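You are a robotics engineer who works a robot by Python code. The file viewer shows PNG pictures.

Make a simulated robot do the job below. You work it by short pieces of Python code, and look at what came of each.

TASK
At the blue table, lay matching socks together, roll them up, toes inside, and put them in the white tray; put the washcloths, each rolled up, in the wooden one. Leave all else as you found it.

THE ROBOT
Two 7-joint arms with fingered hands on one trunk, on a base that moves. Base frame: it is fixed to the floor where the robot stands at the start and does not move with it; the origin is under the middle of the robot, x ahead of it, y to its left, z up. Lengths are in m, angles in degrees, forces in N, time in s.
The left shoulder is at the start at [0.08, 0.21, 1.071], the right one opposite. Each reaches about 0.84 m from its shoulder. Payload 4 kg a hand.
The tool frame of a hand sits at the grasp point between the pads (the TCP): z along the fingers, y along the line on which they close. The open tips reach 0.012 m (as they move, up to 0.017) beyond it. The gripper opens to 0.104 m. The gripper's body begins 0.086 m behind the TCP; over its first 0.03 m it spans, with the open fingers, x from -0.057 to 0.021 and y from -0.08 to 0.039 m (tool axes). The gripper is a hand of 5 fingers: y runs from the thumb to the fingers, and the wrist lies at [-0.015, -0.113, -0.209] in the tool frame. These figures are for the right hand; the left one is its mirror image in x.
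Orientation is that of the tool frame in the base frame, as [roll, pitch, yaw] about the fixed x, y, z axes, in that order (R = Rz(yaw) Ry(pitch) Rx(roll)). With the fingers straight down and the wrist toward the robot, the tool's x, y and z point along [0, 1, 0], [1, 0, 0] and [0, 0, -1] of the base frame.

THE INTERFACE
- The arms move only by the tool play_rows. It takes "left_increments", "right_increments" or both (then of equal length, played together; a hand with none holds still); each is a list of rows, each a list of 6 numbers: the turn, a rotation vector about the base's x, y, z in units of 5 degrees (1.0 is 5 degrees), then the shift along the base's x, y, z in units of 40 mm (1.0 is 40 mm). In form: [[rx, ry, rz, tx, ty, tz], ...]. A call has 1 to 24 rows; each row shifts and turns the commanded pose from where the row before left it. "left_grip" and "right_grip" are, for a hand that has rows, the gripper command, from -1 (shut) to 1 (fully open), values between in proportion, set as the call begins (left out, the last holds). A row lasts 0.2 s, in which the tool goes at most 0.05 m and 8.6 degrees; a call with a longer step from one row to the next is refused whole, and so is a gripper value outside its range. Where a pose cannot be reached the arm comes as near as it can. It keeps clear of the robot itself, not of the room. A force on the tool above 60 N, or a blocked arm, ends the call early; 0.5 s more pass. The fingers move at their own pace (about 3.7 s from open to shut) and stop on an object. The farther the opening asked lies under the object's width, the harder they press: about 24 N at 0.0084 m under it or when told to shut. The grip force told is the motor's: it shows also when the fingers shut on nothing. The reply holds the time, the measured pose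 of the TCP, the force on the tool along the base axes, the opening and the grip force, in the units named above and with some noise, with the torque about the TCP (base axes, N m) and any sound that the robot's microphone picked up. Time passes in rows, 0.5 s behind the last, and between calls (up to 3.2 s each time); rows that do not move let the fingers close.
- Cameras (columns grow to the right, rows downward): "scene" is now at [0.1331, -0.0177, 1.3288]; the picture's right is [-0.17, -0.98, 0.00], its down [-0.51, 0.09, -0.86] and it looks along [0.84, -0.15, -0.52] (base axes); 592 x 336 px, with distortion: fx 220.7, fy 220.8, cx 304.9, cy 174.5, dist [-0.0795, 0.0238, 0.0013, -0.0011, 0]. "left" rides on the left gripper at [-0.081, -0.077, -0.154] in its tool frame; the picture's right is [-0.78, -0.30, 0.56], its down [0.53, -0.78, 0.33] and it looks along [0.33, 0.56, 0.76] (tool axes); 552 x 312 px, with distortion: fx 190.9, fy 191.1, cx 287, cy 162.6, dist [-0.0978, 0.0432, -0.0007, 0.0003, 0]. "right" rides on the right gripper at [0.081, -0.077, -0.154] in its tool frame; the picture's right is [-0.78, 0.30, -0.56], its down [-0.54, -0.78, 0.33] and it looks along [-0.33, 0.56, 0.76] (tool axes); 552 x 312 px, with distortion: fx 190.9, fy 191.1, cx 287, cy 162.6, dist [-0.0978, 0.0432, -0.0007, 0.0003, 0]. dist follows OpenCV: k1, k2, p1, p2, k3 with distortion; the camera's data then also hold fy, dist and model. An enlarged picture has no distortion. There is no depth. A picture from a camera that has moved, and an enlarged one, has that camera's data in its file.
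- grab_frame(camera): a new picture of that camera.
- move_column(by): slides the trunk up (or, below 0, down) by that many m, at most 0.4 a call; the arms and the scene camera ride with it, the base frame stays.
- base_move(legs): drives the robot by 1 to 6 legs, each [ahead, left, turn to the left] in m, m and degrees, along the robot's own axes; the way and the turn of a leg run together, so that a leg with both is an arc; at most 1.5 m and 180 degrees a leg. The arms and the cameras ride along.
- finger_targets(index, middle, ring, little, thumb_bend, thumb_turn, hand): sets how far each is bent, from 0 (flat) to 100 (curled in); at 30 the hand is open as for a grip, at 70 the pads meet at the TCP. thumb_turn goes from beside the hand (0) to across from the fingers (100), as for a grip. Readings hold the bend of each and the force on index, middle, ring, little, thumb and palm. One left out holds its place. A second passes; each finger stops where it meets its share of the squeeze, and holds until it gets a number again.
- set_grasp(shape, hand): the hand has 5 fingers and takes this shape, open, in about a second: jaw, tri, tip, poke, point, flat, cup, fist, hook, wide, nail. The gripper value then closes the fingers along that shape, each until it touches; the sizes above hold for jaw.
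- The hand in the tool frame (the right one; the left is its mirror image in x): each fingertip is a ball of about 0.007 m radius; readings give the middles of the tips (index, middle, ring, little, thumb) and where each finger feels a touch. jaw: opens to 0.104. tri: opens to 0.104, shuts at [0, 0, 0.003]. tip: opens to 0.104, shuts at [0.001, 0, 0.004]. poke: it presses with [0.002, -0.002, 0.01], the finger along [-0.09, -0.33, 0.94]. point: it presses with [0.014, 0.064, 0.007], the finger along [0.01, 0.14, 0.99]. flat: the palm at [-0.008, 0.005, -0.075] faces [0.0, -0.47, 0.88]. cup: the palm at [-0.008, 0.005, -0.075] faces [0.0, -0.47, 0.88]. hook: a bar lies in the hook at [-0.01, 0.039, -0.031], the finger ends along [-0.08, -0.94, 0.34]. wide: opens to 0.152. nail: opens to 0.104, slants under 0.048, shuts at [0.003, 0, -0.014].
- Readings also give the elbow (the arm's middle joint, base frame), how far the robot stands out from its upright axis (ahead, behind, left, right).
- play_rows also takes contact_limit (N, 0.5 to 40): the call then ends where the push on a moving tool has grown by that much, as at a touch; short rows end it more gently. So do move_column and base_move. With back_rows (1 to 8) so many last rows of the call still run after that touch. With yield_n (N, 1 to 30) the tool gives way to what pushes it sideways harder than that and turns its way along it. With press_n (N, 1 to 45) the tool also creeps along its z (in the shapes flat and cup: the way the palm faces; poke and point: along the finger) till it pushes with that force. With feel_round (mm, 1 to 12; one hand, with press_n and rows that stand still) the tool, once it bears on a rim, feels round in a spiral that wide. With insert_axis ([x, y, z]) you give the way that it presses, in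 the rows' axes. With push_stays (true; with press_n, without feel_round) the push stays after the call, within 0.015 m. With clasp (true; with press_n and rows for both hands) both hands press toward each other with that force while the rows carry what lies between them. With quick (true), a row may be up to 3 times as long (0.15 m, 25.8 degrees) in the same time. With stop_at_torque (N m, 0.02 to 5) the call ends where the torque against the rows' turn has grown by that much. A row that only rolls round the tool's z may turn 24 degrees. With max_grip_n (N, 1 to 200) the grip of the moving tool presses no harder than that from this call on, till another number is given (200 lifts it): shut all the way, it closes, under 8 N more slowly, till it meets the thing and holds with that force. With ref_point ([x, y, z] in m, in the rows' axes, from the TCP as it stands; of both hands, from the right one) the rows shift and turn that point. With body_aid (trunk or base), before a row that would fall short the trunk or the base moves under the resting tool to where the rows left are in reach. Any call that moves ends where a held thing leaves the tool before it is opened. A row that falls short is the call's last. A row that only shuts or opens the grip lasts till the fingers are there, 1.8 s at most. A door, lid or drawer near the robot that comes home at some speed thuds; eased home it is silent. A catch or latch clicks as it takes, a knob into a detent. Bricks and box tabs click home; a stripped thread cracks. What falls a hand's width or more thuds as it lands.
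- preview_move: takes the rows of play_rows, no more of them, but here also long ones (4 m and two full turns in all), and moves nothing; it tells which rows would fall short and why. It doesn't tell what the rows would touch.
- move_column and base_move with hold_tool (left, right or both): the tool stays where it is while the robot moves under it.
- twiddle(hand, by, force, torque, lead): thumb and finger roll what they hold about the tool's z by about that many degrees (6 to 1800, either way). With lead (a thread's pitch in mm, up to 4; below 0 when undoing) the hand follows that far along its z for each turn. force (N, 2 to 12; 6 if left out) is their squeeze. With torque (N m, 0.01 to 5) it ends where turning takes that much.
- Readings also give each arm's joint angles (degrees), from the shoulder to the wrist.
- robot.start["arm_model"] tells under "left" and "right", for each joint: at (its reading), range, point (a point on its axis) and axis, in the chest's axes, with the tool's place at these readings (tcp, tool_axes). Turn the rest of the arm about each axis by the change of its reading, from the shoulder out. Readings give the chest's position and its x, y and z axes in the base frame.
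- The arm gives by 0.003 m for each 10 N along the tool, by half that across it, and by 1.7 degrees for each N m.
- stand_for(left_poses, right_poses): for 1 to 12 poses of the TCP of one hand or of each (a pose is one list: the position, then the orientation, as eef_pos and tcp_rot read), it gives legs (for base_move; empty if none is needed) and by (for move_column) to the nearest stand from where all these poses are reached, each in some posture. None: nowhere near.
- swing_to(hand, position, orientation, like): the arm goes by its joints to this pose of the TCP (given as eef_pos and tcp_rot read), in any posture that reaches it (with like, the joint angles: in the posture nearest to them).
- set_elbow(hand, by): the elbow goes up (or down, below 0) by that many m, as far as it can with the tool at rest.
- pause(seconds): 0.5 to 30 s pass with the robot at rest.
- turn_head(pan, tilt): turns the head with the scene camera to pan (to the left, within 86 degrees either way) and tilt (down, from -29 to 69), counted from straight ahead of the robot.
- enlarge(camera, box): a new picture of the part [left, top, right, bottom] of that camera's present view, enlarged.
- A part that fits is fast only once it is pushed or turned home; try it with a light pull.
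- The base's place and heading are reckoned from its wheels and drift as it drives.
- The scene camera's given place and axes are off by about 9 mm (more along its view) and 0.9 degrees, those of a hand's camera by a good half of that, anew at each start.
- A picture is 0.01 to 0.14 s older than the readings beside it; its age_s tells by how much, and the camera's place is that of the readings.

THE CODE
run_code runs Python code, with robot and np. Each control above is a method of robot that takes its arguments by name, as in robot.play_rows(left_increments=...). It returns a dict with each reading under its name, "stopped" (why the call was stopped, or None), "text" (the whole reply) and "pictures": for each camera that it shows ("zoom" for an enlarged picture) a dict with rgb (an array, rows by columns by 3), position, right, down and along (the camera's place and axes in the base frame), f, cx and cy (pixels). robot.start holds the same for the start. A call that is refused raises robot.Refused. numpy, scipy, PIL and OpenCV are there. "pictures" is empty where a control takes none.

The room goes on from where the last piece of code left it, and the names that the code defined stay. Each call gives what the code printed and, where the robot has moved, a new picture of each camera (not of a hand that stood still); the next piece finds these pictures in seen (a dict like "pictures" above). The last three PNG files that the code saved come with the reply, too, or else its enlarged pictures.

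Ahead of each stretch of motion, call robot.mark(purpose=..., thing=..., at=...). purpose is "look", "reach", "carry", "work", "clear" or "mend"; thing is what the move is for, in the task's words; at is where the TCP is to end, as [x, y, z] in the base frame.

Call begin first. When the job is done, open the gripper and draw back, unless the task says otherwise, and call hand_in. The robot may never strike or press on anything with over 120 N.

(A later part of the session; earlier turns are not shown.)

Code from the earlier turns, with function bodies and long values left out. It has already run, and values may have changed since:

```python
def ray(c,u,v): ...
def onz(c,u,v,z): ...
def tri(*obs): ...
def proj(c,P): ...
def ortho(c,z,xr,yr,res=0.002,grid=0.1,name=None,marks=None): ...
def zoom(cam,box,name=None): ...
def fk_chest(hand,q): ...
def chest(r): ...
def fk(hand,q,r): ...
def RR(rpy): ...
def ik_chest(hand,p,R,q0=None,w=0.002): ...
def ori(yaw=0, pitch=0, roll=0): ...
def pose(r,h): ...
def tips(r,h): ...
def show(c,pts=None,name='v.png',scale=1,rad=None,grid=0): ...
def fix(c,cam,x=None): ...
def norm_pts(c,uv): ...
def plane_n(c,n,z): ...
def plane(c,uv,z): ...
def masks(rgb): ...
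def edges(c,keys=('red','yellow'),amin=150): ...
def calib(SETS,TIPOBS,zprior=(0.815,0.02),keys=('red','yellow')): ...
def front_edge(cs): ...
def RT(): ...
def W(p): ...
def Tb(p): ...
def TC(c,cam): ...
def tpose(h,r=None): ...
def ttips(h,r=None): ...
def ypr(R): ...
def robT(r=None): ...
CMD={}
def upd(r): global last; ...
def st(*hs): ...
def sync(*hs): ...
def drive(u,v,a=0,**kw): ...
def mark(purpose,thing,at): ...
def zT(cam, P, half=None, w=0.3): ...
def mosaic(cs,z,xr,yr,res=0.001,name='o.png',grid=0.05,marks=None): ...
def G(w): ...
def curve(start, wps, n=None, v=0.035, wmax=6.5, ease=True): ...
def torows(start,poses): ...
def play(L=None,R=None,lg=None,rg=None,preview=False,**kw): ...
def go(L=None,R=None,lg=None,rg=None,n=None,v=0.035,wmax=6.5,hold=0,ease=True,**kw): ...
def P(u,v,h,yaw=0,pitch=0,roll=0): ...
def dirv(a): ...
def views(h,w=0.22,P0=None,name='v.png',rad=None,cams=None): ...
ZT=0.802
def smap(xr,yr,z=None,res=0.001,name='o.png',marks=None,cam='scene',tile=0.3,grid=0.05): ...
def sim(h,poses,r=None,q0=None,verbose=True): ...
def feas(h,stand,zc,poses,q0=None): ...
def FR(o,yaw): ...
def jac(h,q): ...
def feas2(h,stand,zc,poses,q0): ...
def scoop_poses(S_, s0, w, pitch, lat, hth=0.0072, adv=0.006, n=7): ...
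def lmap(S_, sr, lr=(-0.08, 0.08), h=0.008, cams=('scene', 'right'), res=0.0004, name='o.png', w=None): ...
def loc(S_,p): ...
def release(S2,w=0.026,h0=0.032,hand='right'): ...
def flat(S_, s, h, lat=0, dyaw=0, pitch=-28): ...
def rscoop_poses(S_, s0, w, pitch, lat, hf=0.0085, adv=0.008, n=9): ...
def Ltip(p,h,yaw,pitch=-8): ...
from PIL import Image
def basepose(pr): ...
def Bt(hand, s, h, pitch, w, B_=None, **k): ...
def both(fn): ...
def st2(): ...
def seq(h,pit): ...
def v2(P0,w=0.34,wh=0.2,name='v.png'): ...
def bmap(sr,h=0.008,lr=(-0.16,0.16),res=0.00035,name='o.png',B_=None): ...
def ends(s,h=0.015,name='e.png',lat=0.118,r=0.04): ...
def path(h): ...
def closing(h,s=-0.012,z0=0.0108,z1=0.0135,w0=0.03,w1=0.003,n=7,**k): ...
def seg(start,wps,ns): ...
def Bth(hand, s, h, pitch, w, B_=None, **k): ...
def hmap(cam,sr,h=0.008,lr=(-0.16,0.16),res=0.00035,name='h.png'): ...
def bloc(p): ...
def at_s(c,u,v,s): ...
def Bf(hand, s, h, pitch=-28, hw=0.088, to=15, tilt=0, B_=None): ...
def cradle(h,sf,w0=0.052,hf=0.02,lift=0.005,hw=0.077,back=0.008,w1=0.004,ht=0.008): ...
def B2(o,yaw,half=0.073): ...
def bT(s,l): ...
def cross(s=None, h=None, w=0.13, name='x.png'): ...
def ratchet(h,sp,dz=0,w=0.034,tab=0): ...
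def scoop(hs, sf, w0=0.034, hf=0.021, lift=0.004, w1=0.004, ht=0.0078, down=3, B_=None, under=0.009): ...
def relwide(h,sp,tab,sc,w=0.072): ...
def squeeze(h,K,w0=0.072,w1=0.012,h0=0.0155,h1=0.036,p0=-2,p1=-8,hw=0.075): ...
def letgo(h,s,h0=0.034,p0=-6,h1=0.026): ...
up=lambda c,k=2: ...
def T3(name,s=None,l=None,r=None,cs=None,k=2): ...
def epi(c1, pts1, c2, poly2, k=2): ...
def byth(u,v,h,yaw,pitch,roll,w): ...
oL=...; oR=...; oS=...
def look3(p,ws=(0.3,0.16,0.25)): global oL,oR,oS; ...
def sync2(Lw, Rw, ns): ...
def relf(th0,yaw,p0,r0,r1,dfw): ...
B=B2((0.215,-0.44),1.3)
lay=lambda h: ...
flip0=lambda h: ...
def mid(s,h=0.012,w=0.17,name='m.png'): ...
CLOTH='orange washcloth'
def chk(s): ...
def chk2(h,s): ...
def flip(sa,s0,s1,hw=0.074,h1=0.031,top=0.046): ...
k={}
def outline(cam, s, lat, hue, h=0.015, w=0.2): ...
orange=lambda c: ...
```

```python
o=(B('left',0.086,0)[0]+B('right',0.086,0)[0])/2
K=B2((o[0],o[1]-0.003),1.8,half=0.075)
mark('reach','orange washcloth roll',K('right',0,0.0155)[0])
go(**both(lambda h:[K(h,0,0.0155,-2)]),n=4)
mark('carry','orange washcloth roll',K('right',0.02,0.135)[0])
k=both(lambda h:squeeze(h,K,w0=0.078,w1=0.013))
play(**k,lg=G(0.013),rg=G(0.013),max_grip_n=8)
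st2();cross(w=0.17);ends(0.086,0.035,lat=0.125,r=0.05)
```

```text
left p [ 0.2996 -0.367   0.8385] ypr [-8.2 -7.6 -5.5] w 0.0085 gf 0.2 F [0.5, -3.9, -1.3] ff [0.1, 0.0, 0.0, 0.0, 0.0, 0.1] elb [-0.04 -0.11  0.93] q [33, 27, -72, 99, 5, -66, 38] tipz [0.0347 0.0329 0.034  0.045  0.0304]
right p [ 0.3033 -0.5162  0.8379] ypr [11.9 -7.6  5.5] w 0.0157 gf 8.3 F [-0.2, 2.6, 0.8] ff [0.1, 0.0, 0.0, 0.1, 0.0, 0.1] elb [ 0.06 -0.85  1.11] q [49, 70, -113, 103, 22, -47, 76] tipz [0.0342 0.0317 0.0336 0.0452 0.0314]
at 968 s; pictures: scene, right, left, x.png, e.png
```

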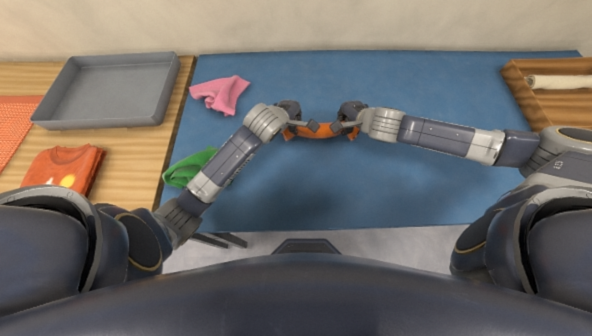

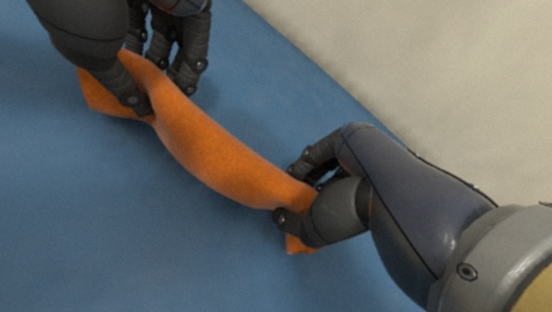

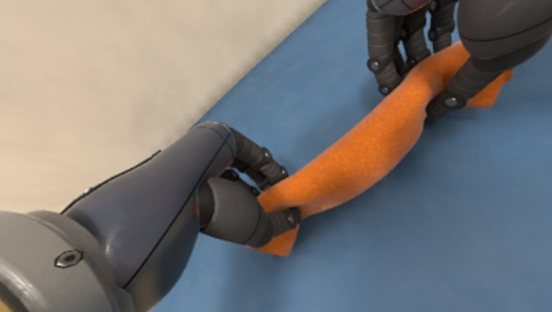

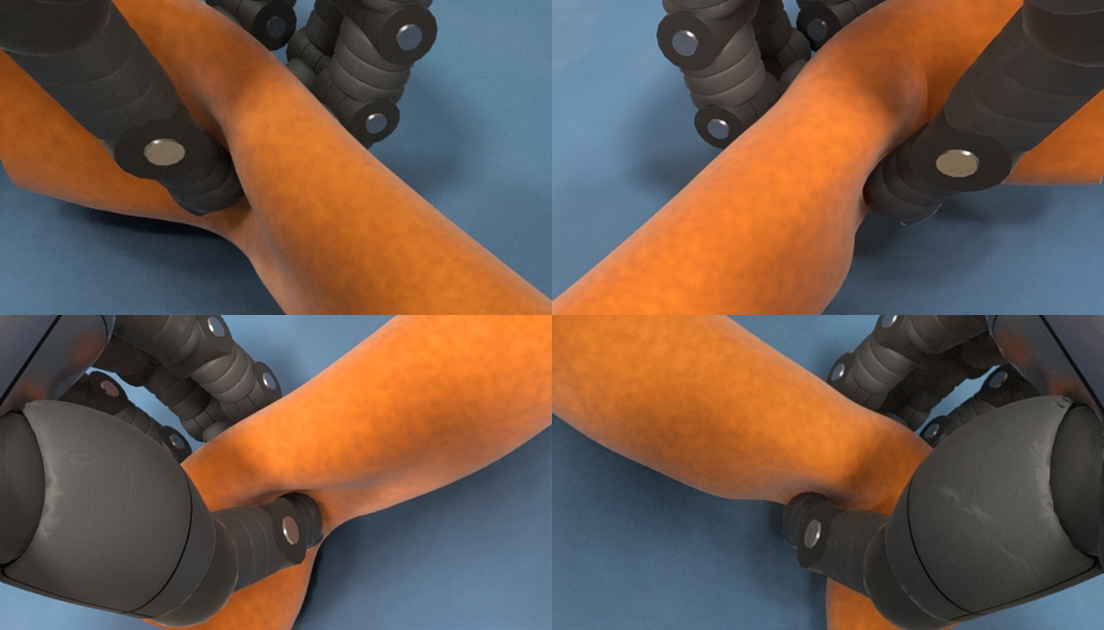

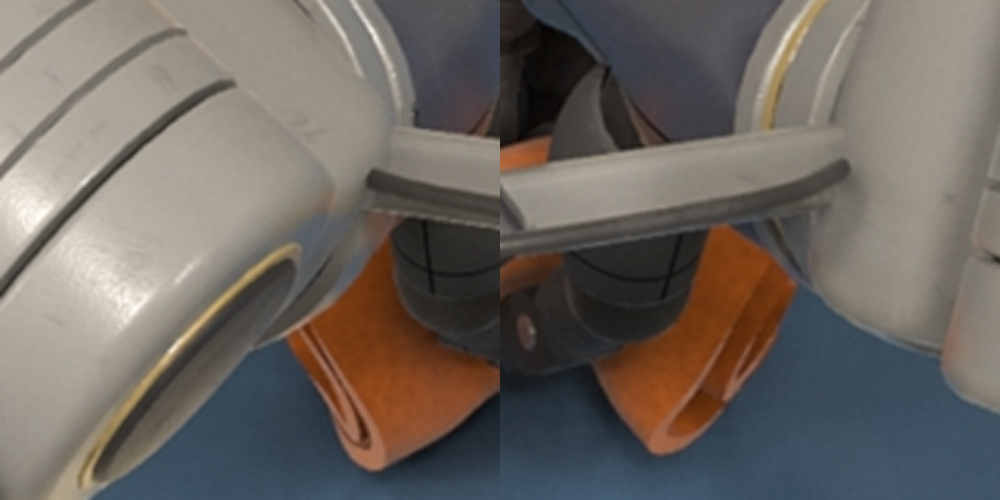

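```python
go(**both(lambda h:[K(h,0.01,0.08,-10),K(h,0.03,0.14,-12)]),v=0.025)
st2();cross(w=0.25)
smap((-0.05,0.8),(-1.7,-0.9),z=ZT+0.06,res=0.0012,tile=0.5)
```

```text
left p [ 0.3291 -0.367   0.9426] ypr [ -8.2 -11.7  -4.8] w 0.0085 gf 0.3 F [-0.6, -1.1, -1.2] ff [0.0, 0.0, 0.0, 0.0, 0.0, 0.0] elb [ 0.03 -0.1   0.97] q [25, 42, -63, 103, 14, -78, 40] tipz [0.1395 0.1379 0.1388 0.1499 0.1332]
right p [ 0.3332 -0.515   0.942 ] ypr [ 12.  -11.7   5. ] w 0.0146 gf 6.4 F [-2.4, 1.8, -0.1] ff [0.1, 0.1, 0.0, 0.0, 0.1, 0.0] elb [ 0.07 -0.85  1.17] q [48, 84, -102, 107, 36, -51, 72] tipz [0.1392 0.138  0.138  0.1503 0.1339]
at 969 s; pictures: scene, right, left, x.png, o.png
```

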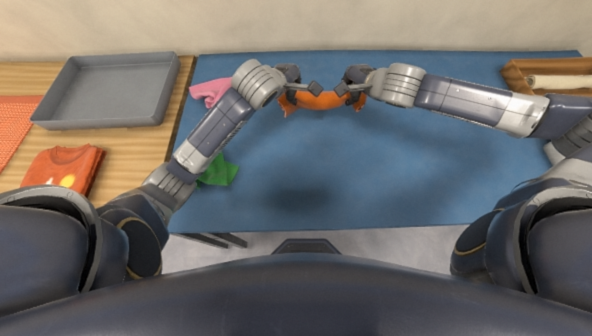

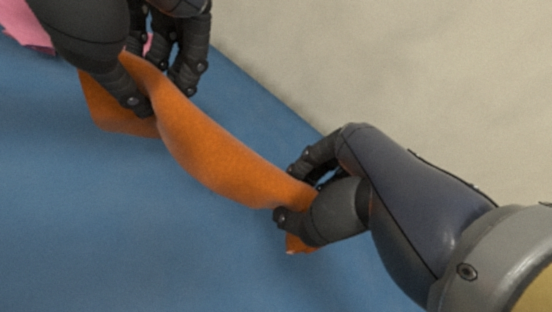

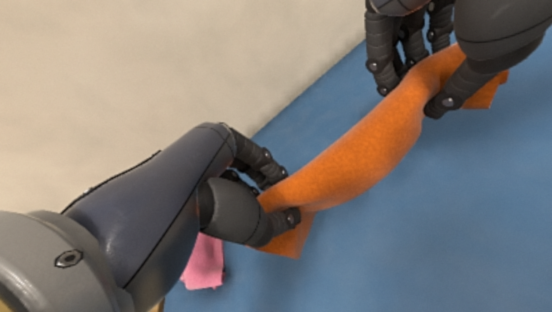

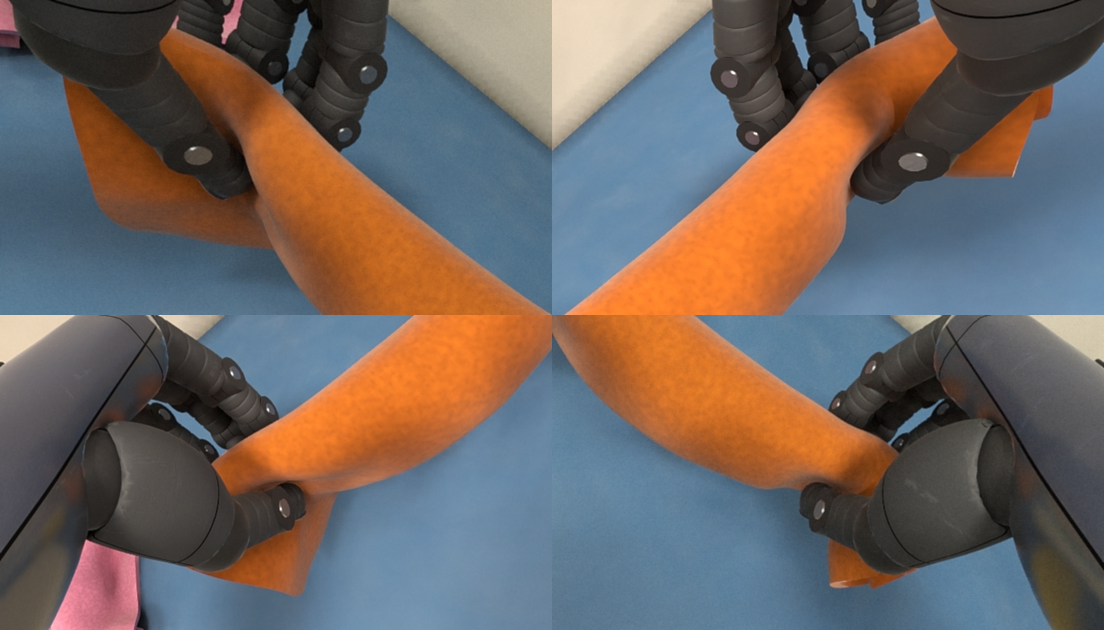

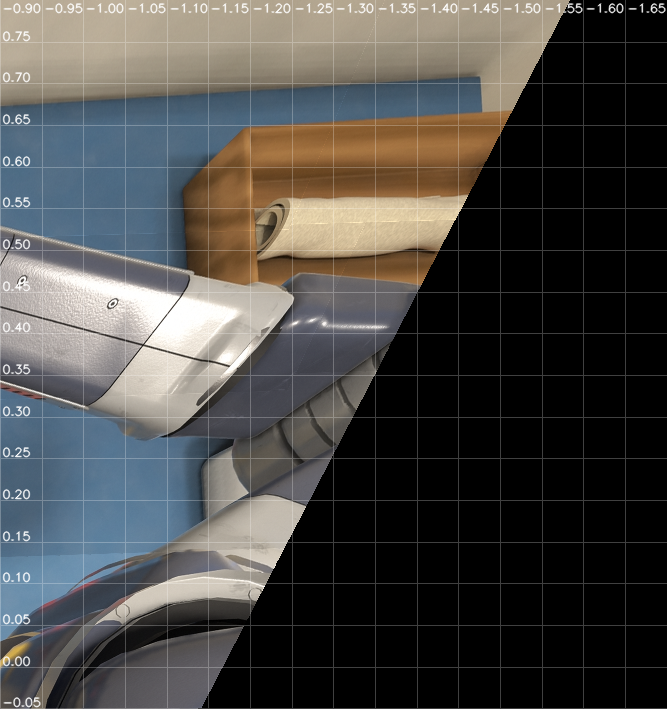

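```python
mark('carry','orange washcloth roll',[0.37,-1.365,ZT+0.14])
drive(-0.175,-1.27,3.0)
st2();cross(w=0.25)
smap((0.2,0.76),(-1.68,-1.1),z=ZT+0.06,res=0.0008)
```

```text
robot in T [-0.1818 -1.261   2.4   ] took 4.8
left p [ 0.3569 -1.204   0.9426] ypr [ -7.5 -11.7  -4.9] w 0.0085 gf 0.6 F [-1.0, -3.2, -0.4] ff [0.0, 0.1, 0.0, 0.0, 0.0, 0.0] elb [ 0.05 -0.94  0.97] q [25, 42, -62, 103, 14, -78, 40] tipz [0.1395 0.1379 0.1387 0.1498 0.1332]
right p [ 0.3628 -1.3522  0.9419] ypr [ 12.7 -11.7   4.9] w 0.012 gf 0.8 F [-0.9, 1.1, 0.0] ff [0.1, 0.1, 0.0, 0.1, 0.1, 0.0] elb [ 0.11 -1.69  1.17] q [48, 84, -102, 107, 36, -51, 72] tipz [0.138  0.1359 0.1382 0.1493 0.1329]
at 974 s; pictures: scene, right, left, x.png, o.png
```

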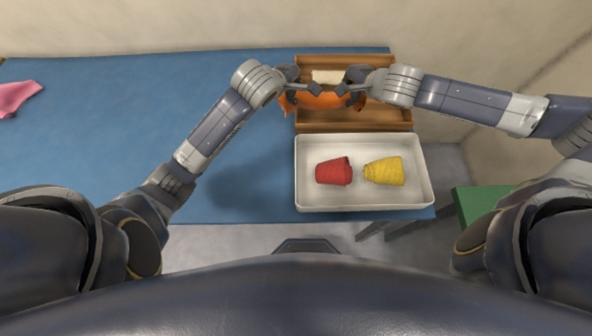

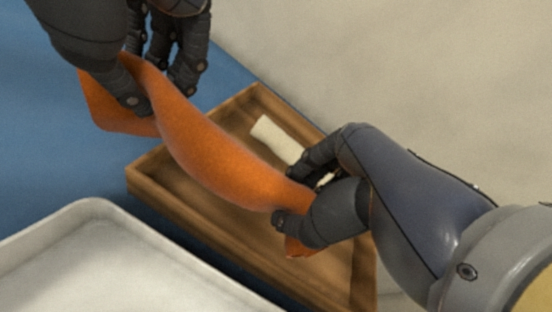

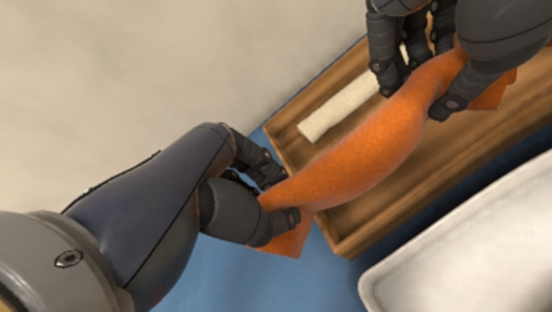

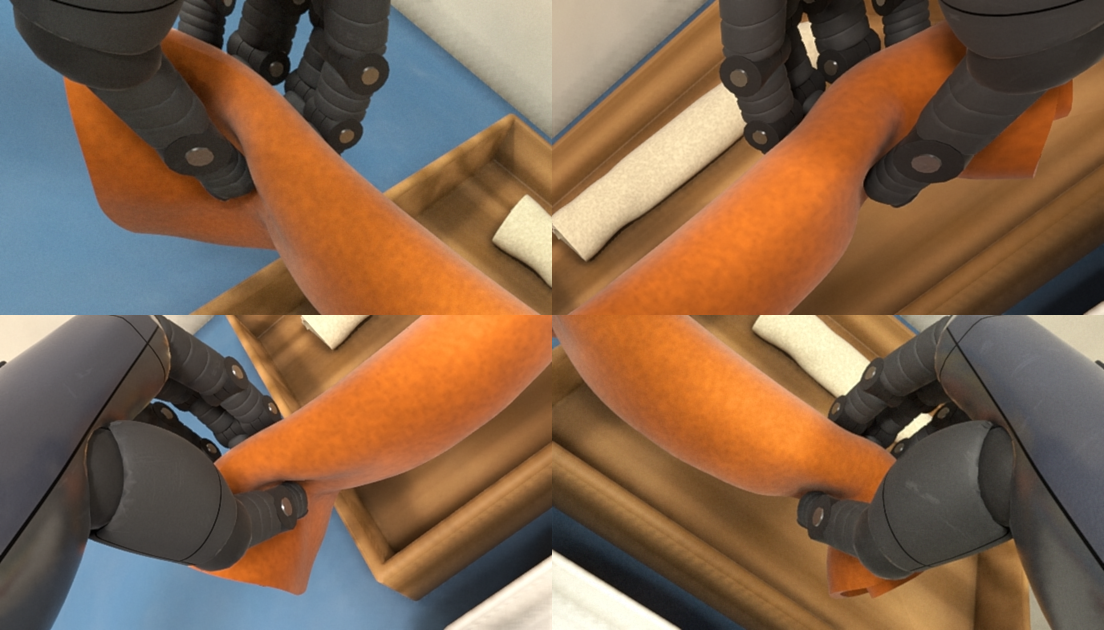

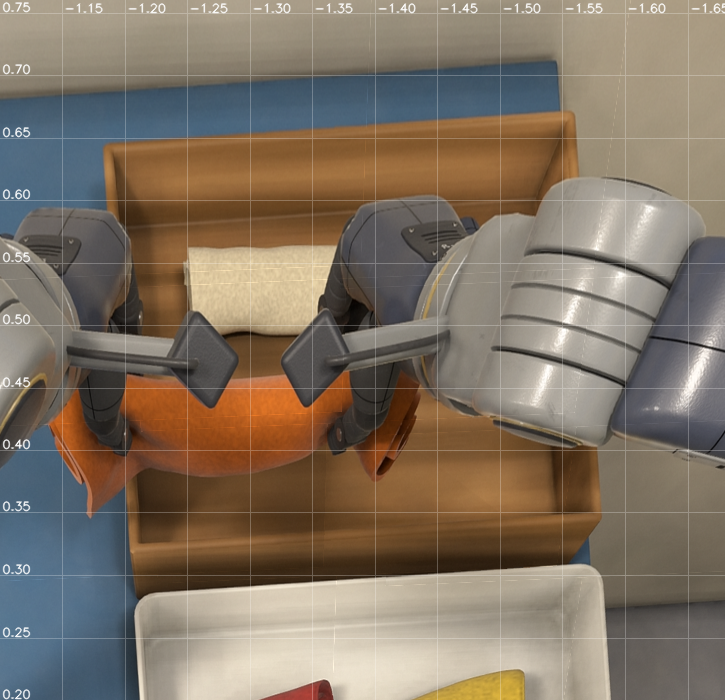

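```python
Wt=B2((0.4945,-1.382),3.9,half=0.0745);B=Wt
way=lambda h:[Wt(h,-0.04,0.135,-14),Wt(h,0.018,0.11,-15),Wt(h,0.027,0.075,-15),Wt(h,0.02,0.055,-13),Wt(h,0.002,0.04,-9),Wt(h,-0.01,0.033,-5)]
k=sync2(way('left'),way('right'),[6,3,2,2,2,2])
r=play(**k,preview=True)
if 'every row is in reach' in r['text']:
    mark('carry','orange washcloth roll',Wt('right',-0.01,0.033)[0]);play(**k)
    st2();cross(w=0.2);ends(-0.01,0.025,lat=0.125,r=0.06);bmap((-0.1,0.16),0.015,(-0.19,0.19),res=0.0005)
```

```text
every row is in reach
left fingertips at the last pose, as now bent (base frame): [[1.285, -1.283, 0.832], [1.285, -1.266, 0.831], [1.278, -1.249, 0.831], [1.277, -1.233, 0.843], [1.257, -1.28, 0.829]]
right fingertips at the last pose, as now bent (base frame): [[1.316, -1.412, 0.832], [1.323, -1.427, 0.83], [1.324, -1.446, 0.833], [1.33, -1.461, 0.843], [1.287, -1.428, 0.83]]
left p [ 0.4795 -1.3098  0.8345] ypr [-6.2 -4.9 -6. ] w 0.0076 gf 0.8 F [1.0, -2.8, 2.0] ff [0.0, 0.1, 0.0, 0.1, 0.1, 0.0] elb [ 0.13 -1.05  1.02] q [-6, 56, -56, 48, 20, -52, 46] tipz [0.0298 0.0283 0.0292 0.0405 0.028 ]
right p [ 0.4891 -1.4586  0.8341] ypr [13.9 -5.3  6.4] w 0.0119 gf 0.5 F [0.2, 2.6, -0.9] ff [0.0, 0.0, 0.1, 0.1, 0.1, 0.0] elb [ 0.13 -1.66  1.17] q [40, 82, -116, 62, 86, -21, 21] tipz [0.029  0.0266 0.029  0.0398 0.0274]
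at 978 s; pictures: scene, right, left, x.png, e.png, o.png
```

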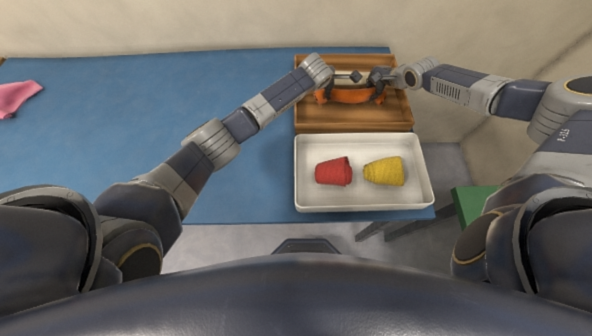

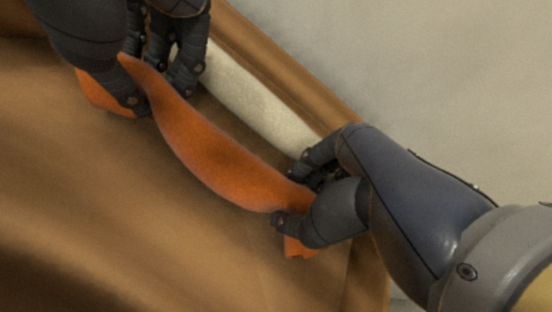

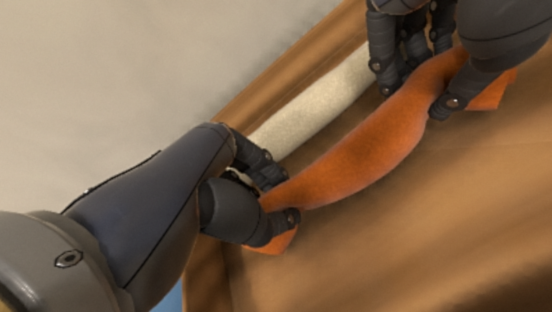

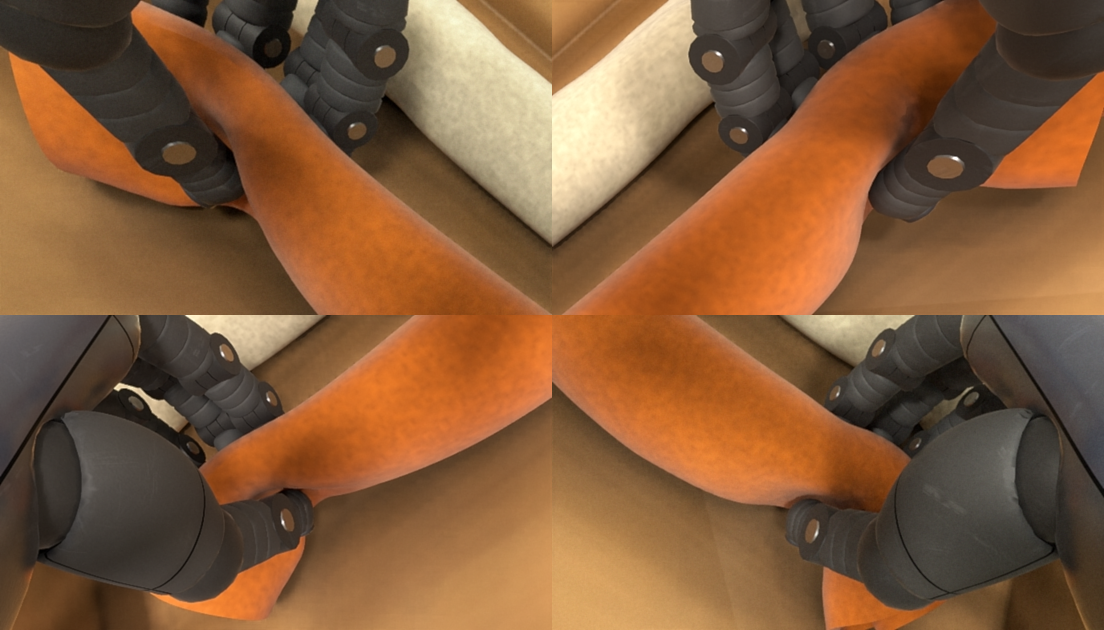

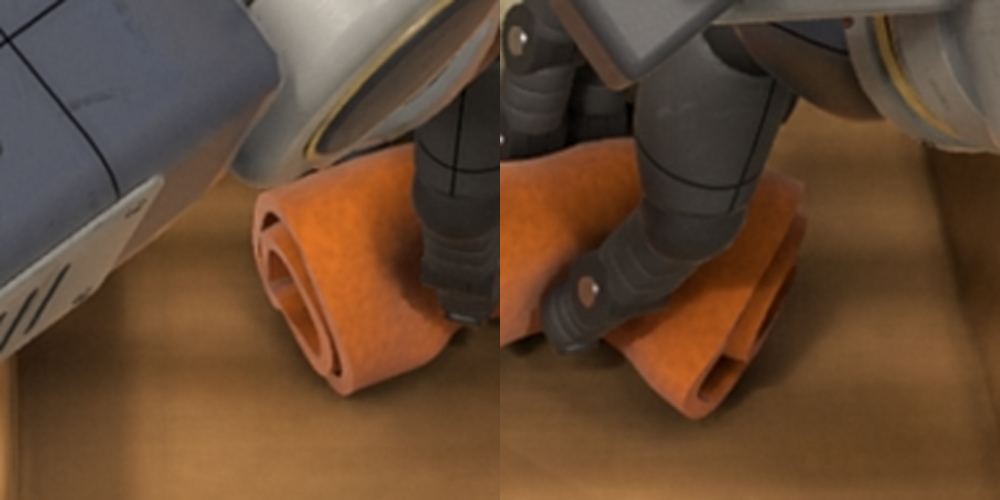

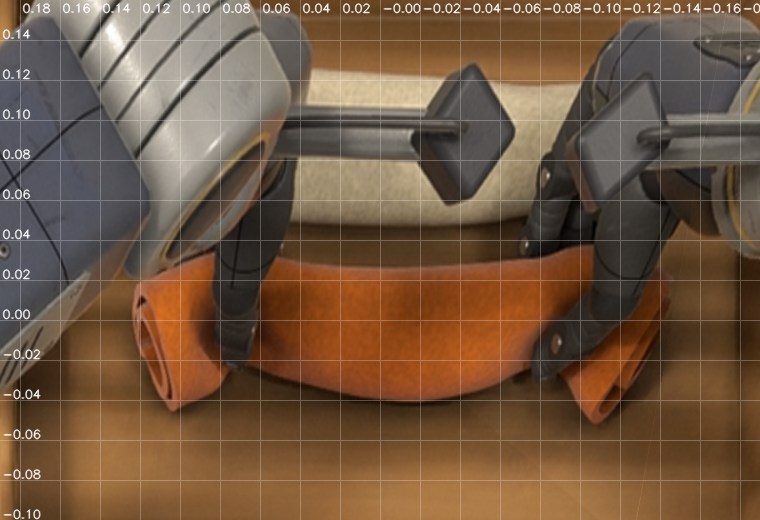

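```python
def letgo2(h,s,w1=0.07,push=0.008,h0=0.033,p0=-5,h1=0.025,w0=0.01):
    n=int(np.ceil((w1-w0)/0.0056))+1;out=[]
    for i in range(1,n+1):
        w=min(w1,w0+0.0056*(i-0.5));g=i/n
        out.append(B(h,s+0.4*(w-w0)+push*g*g,h0+(h1-h0)*min(1,i/5),p0+(-1-p0)*min(1,i/6)))
    se=s+0.4*(w1-w0)+push
    return out+curve(out[-1],[B(h,se-0.012,0.032,-2),B(h,se-0.02,0.07,-5),B(h,se-0.05,0.13,-8)],7)
mark('clear','orange washcloth roll',Wt('right',-0.03,0.13)[0])
play(**both(lambda h:letgo2(h,-0.01)),lg=G(0.07),rg=G(0.07))
st2();bmap((-0.1,0.17),0.02,(-0.19,0.19),res=0.0005);ends(0.0,0.025,lat=0.125,r=0.06);cross(0.03,0.02,w=0.28)
```

```text
left p [ 0.4614 -1.3099  0.9325] ypr [-6.2 -7.9 -5.7] w 0.0687 gf 0.1 F [-0.7, -0.3, -0.7] ff [0.1, 0.1, 0.0, 0.1, 0.0, 0.1] elb [ 0.14 -1.03  1.04] q [-2, 60, -55, 64, 19, -67, 47] tipz [0.134  0.1305 0.1335 0.1438 0.1216]
right p [ 0.4716 -1.4579  0.9326] ypr [13.8 -8.   5.9] w 0.0687 gf 0.2 F [-1.5, 1.3, 0.4] ff [0.1, 0.1, 0.0, 0.0, 0.1, 0.0] elb [ 0.11 -1.68  1.24] q [46, 96, -114, 78, 83, -24, 33] tipz [0.1329 0.1307 0.1336 0.1454 0.1223]
at 983 s; pictures: scene, right, left, o.png, e.png, x.png
```

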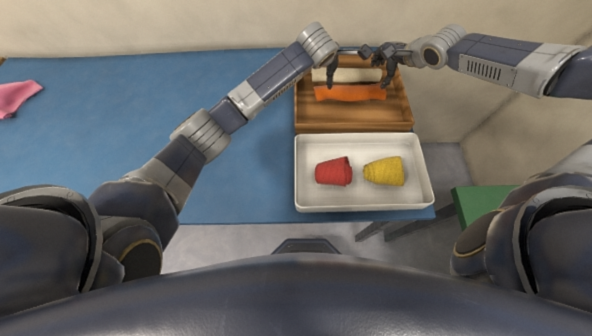

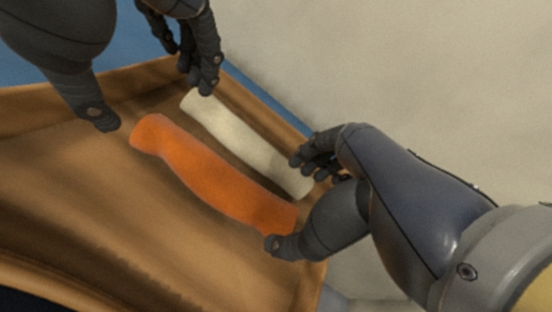

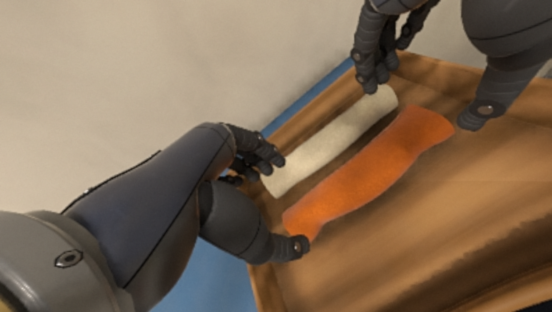

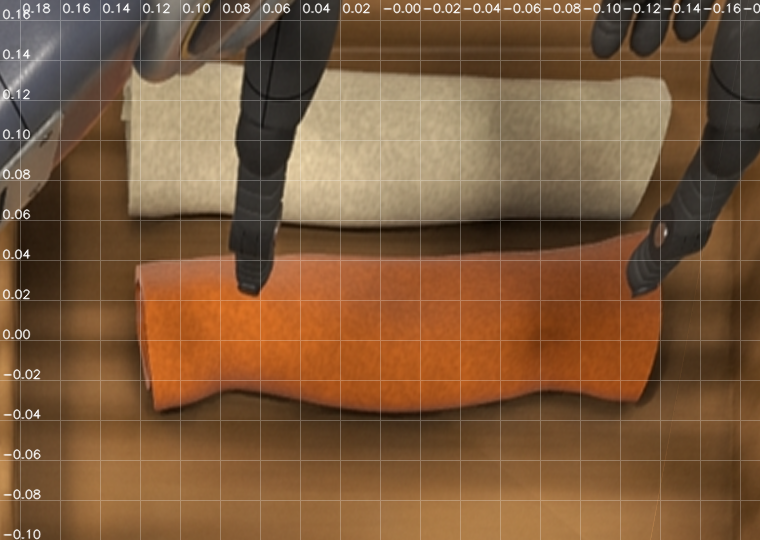

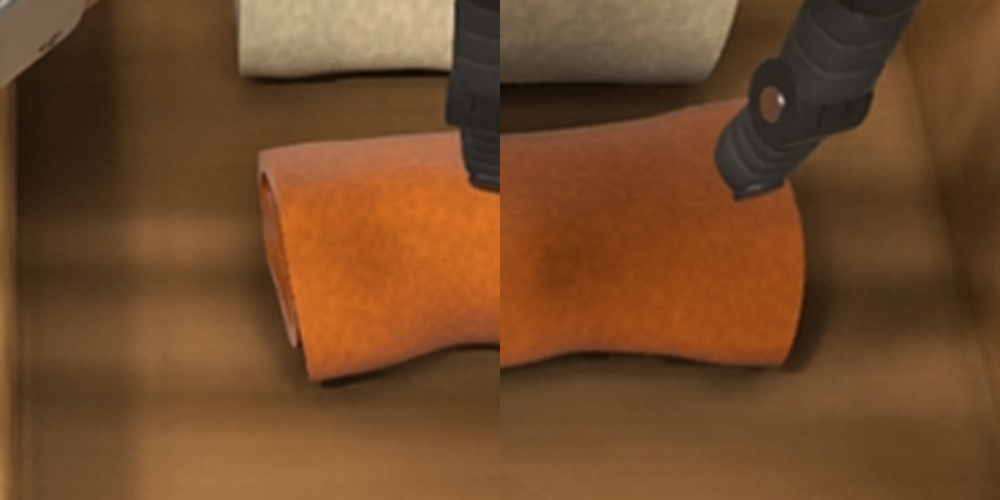

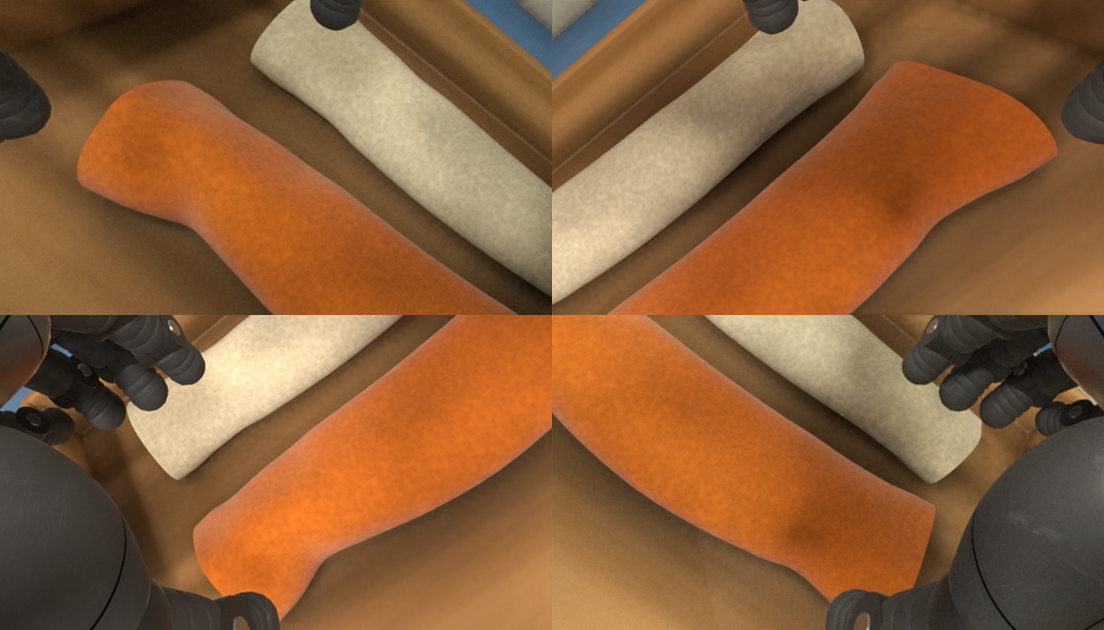

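```python
mark('reach','pink washcloth',[0.42,-0.41,ZT+0.13])
drive(-0.225,-0.36,3.5)
st2()
smap((-0.1,0.8),(-0.75,0.15),res=0.0012,tile=0.5)
r=robot.enlarge(camera='scene',box=[515,62,590,108]);Image.fromarray(up(r['pictures']['zoom'])).save('e.png')
```

```text
robot in T [-0.2191 -0.355   3.5   ] took 4.9
left p [ 0.423  -0.3971  0.9319] ypr [-5.3 -7.9 -5.5] w 0.0687 gf 0.0 F [-0.7, -2.1, 0.4] ff [0.0, 0.1, 0.0, 0.1, 0.1, 0.0] elb [ 0.1  -0.12  1.04] q [-2, 60, -55, 64, 19, -67, 47] tipz [0.1334 0.13   0.133  0.1433 0.121 ]
right p [ 0.4357 -0.5452  0.9322] ypr [14.8 -8.   5.9] w 0.0687 gf 0.1 F [-1.1, 0.3, -1.1] ff [0.0, 0.1, 0.0, 0.0, 0.0, 0.0] elb [ 0.08 -0.78  1.24] q [46, 96, -114, 78, 83, -24, 32] tipz [0.1325 0.1303 0.1332 0.145  0.1219]
at 988 s; pictures: scene, right, left, o.png, e.png
```

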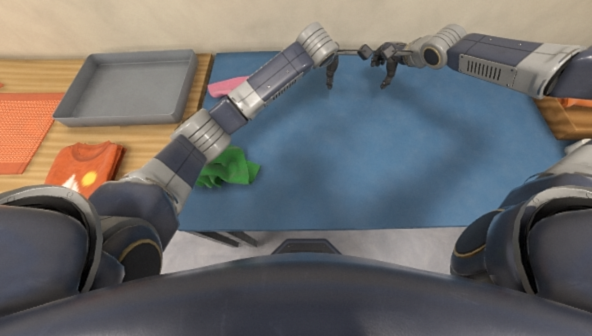

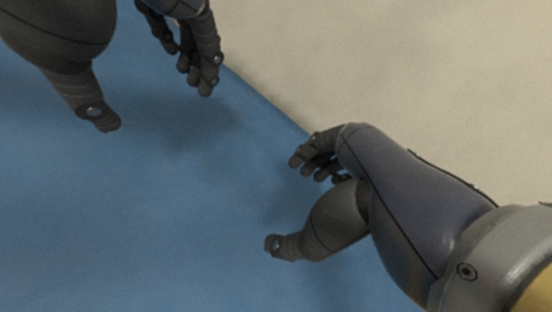

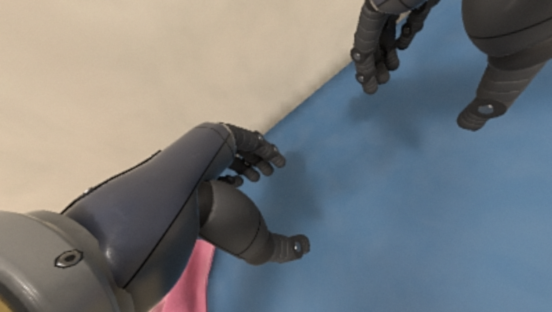

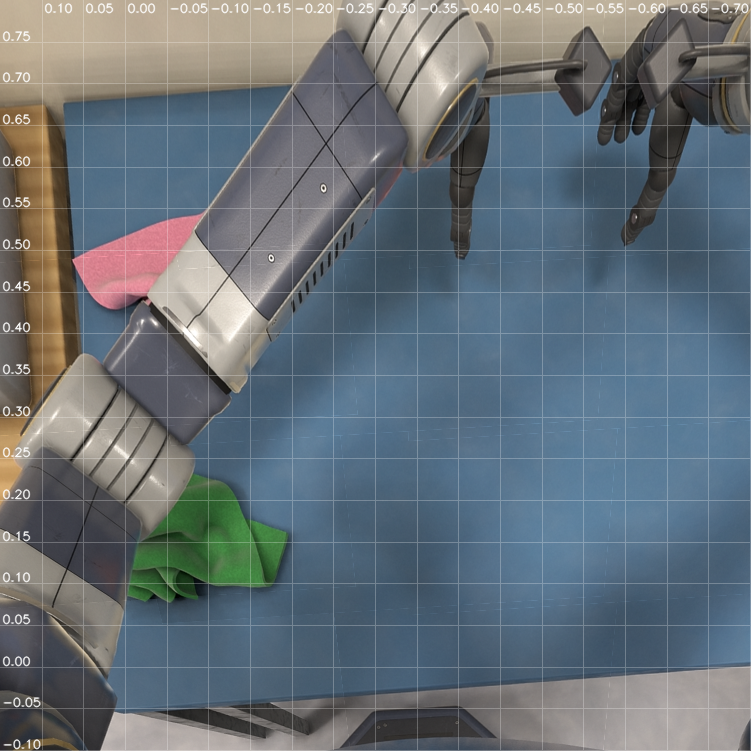

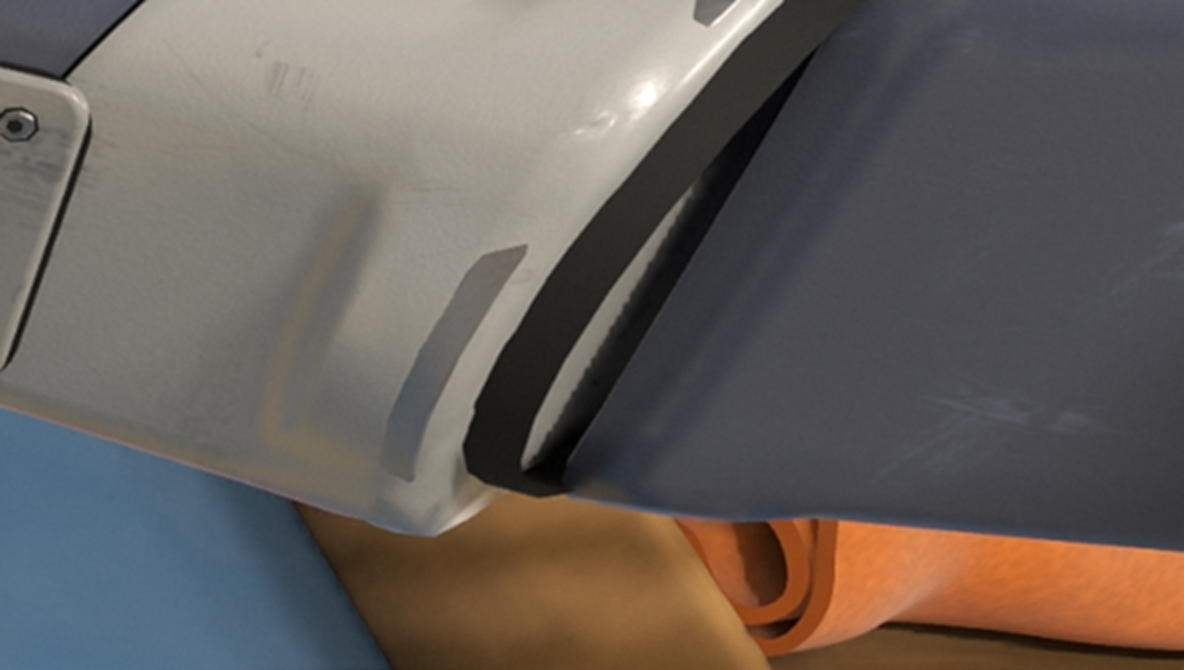

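```python
Lw=[P(0.36,-0.15,0.19,-22,-2,-3),P(0.34,0.05,0.18,-35,0,0)]
Rw=[P(0.38,-0.42,0.17,28,-3,3),P(0.35,-0.29,0.17,40,0,0)]
r=go(L=Lw,R=Rw,preview=True)
if 'every row is in reach' in r['text']:
    mark('reach','pink washcloth',Lw[-1][0]);go(L=Lw,R=Rw,lg=G(0.032),rg=G(0.032),v=0.04);st2()
    look3([0.46,-0.06,ZT+0.02],(0.32,0.34,0.34))
```

```text
every row is in reach
left fingertips at the last pose, as now bent (base frame): [[0.969, 0.022, 0.978], [0.976, 0.037, 0.978], [0.984, 0.053, 0.982], [0.989, 0.066, 0.994], [0.895, 0.065, 0.979]]
right fingertips at the last pose, as now bent (base frame): [[1.018, -0.253, 0.968], [1.03, -0.265, 0.968], [1.043, -0.275, 0.972], [1.054, -0.284, 0.985], [0.966, -0.321, 0.969]]
left p [0.3401 0.0498 0.9815] ypr [-34.8   0.   -0.3] w 0.0318 gf 0.1 F [0.2, 0.3, 0.0] ff [0.1, 0.0, 0.0, 0.0, 0.0, 0.0] elb [-0.01  0.08  1.06] q [51, 64, -42, 64, 68, -88, -43] tipz [0.1754 0.175  0.1801 0.1914 0.1764]
right p [ 0.3502 -0.2891  0.9715] ypr [40.  -0.1  0.2] w 0.0342 gf 0.0 F [0.3, 1.8, 0.7] ff [0.0, 0.0, 0.1, 0.1, 0.0, 0.0] elb [ 0.15 -0.64  1.27] q [15, 102, -109, 78, 86, -41, 34] tipz [0.1653 0.1655 0.169  0.1816 0.1668]
at 992 s; pictures: scene, right, left, e.png, l.png, r.png
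```

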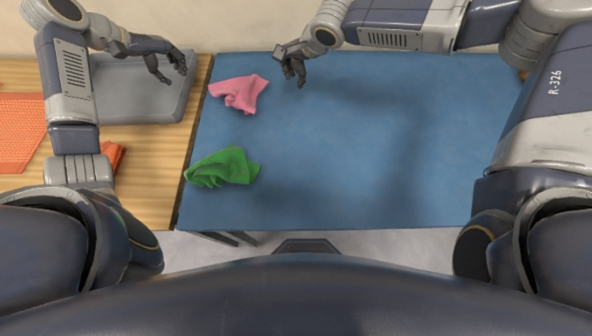

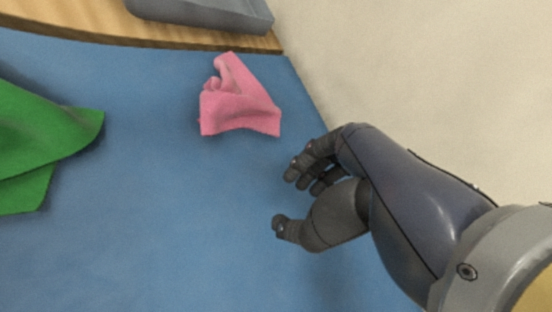

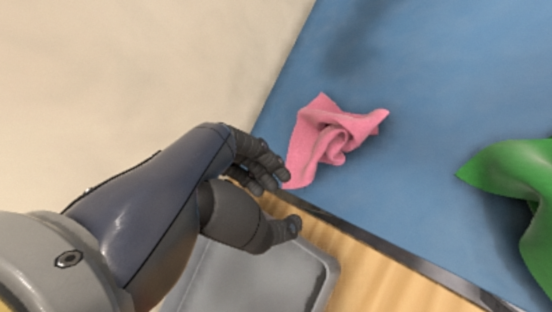

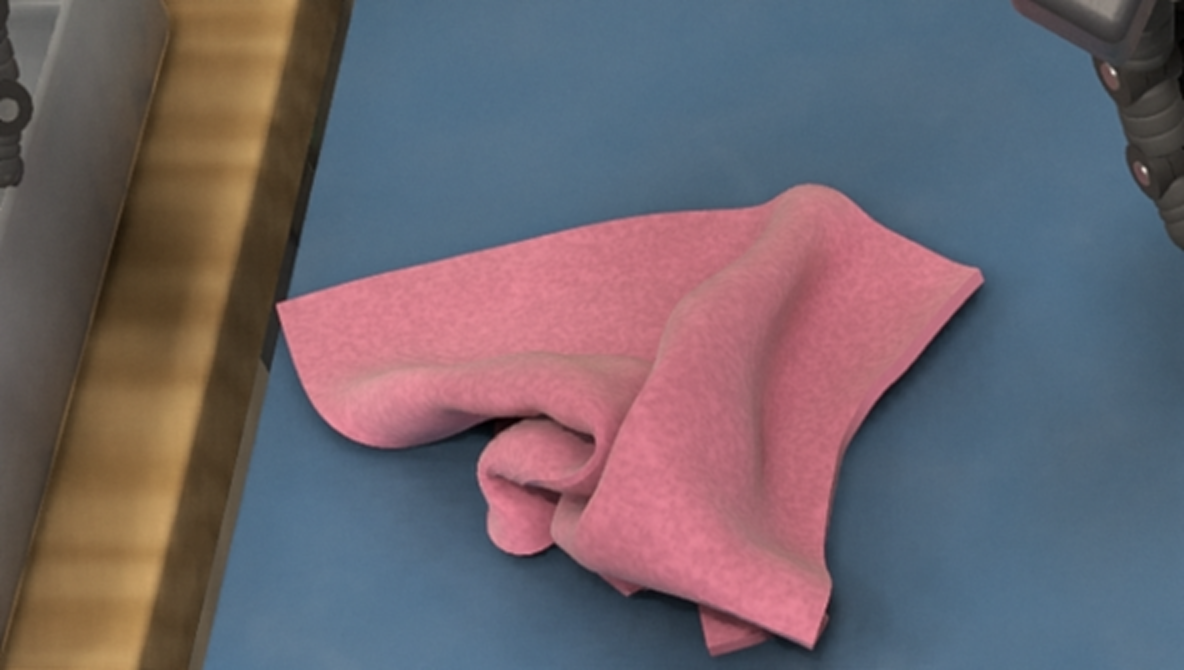

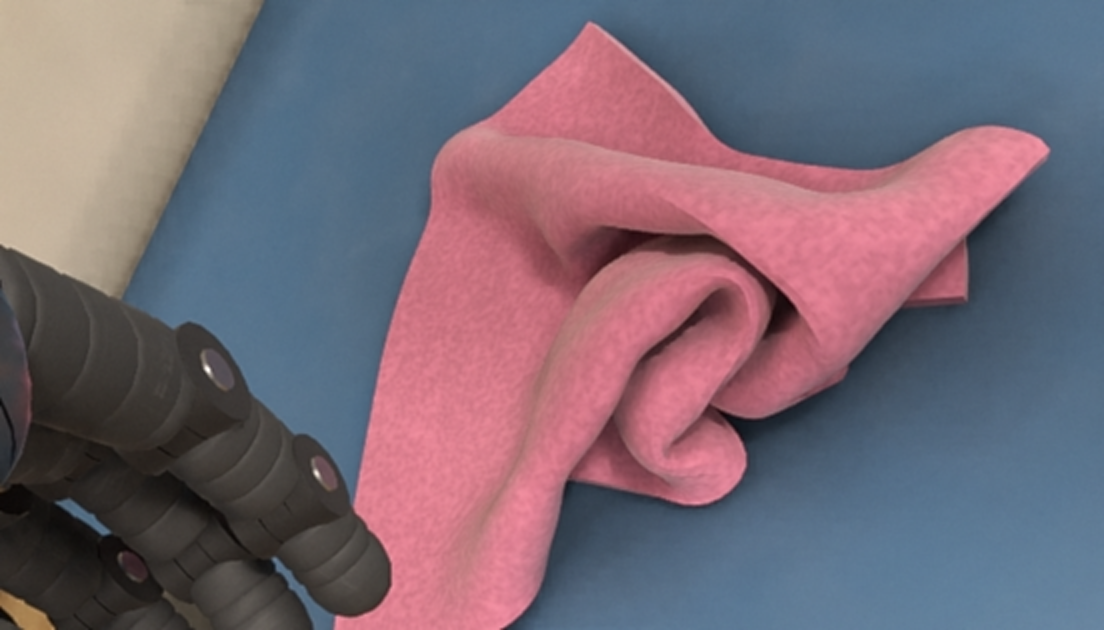

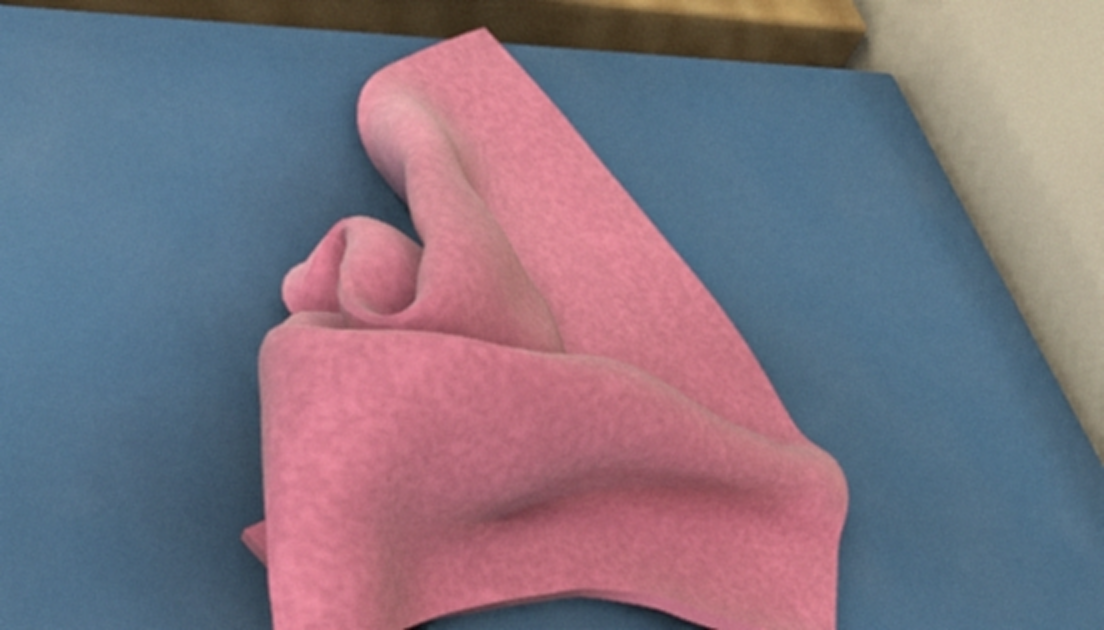

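```python
oR2=zT('right',[0.48,-0.14,ZT+0.02],w=0.3);oL2=zT('left',[0.48,0.0,ZT+0.01],w=0.3)
T3('B',(278,303),None,(484,28));T3('A',(981,272),(590,22));T3('ridge',(810,186),(440,150),(845,485));T3('ridgeL',(765,205),(432,205),(805,437));T3('bendL',(370,445),None,(360,100))
ims=[]
for cs in ([oS],[oL,oL2],[oR,oR2]):
    mosaic(cs,ZT+0.005,(0.41,0.59),(-0.2,0.1),0.0004,'t.png',0.02);ims.append(np.array(Image.open('t.png'))[...,:3])
Image.fromarray(np.vstack(ims)).save('o.png')
```

```text
B (array([0.4837, 0.0595, 0.8121]), [0.0005, 0.0005])
A (array([ 0.5132, -0.1722,  0.8096]), [0.0005, 0.0005])
ridge (array([ 0.5454, -0.1122,  0.8134]), [0.0022, 0.0007, 0.002])
ridgeL (array([ 0.5409, -0.0935,  0.809 ]), [0.0006, 0.0011, 0.0013])
bendL (array([0.4212, 0.0126, 0.8208]), [0.0042, 0.0042])
at 992 s; pictures: t.png, o.png
```

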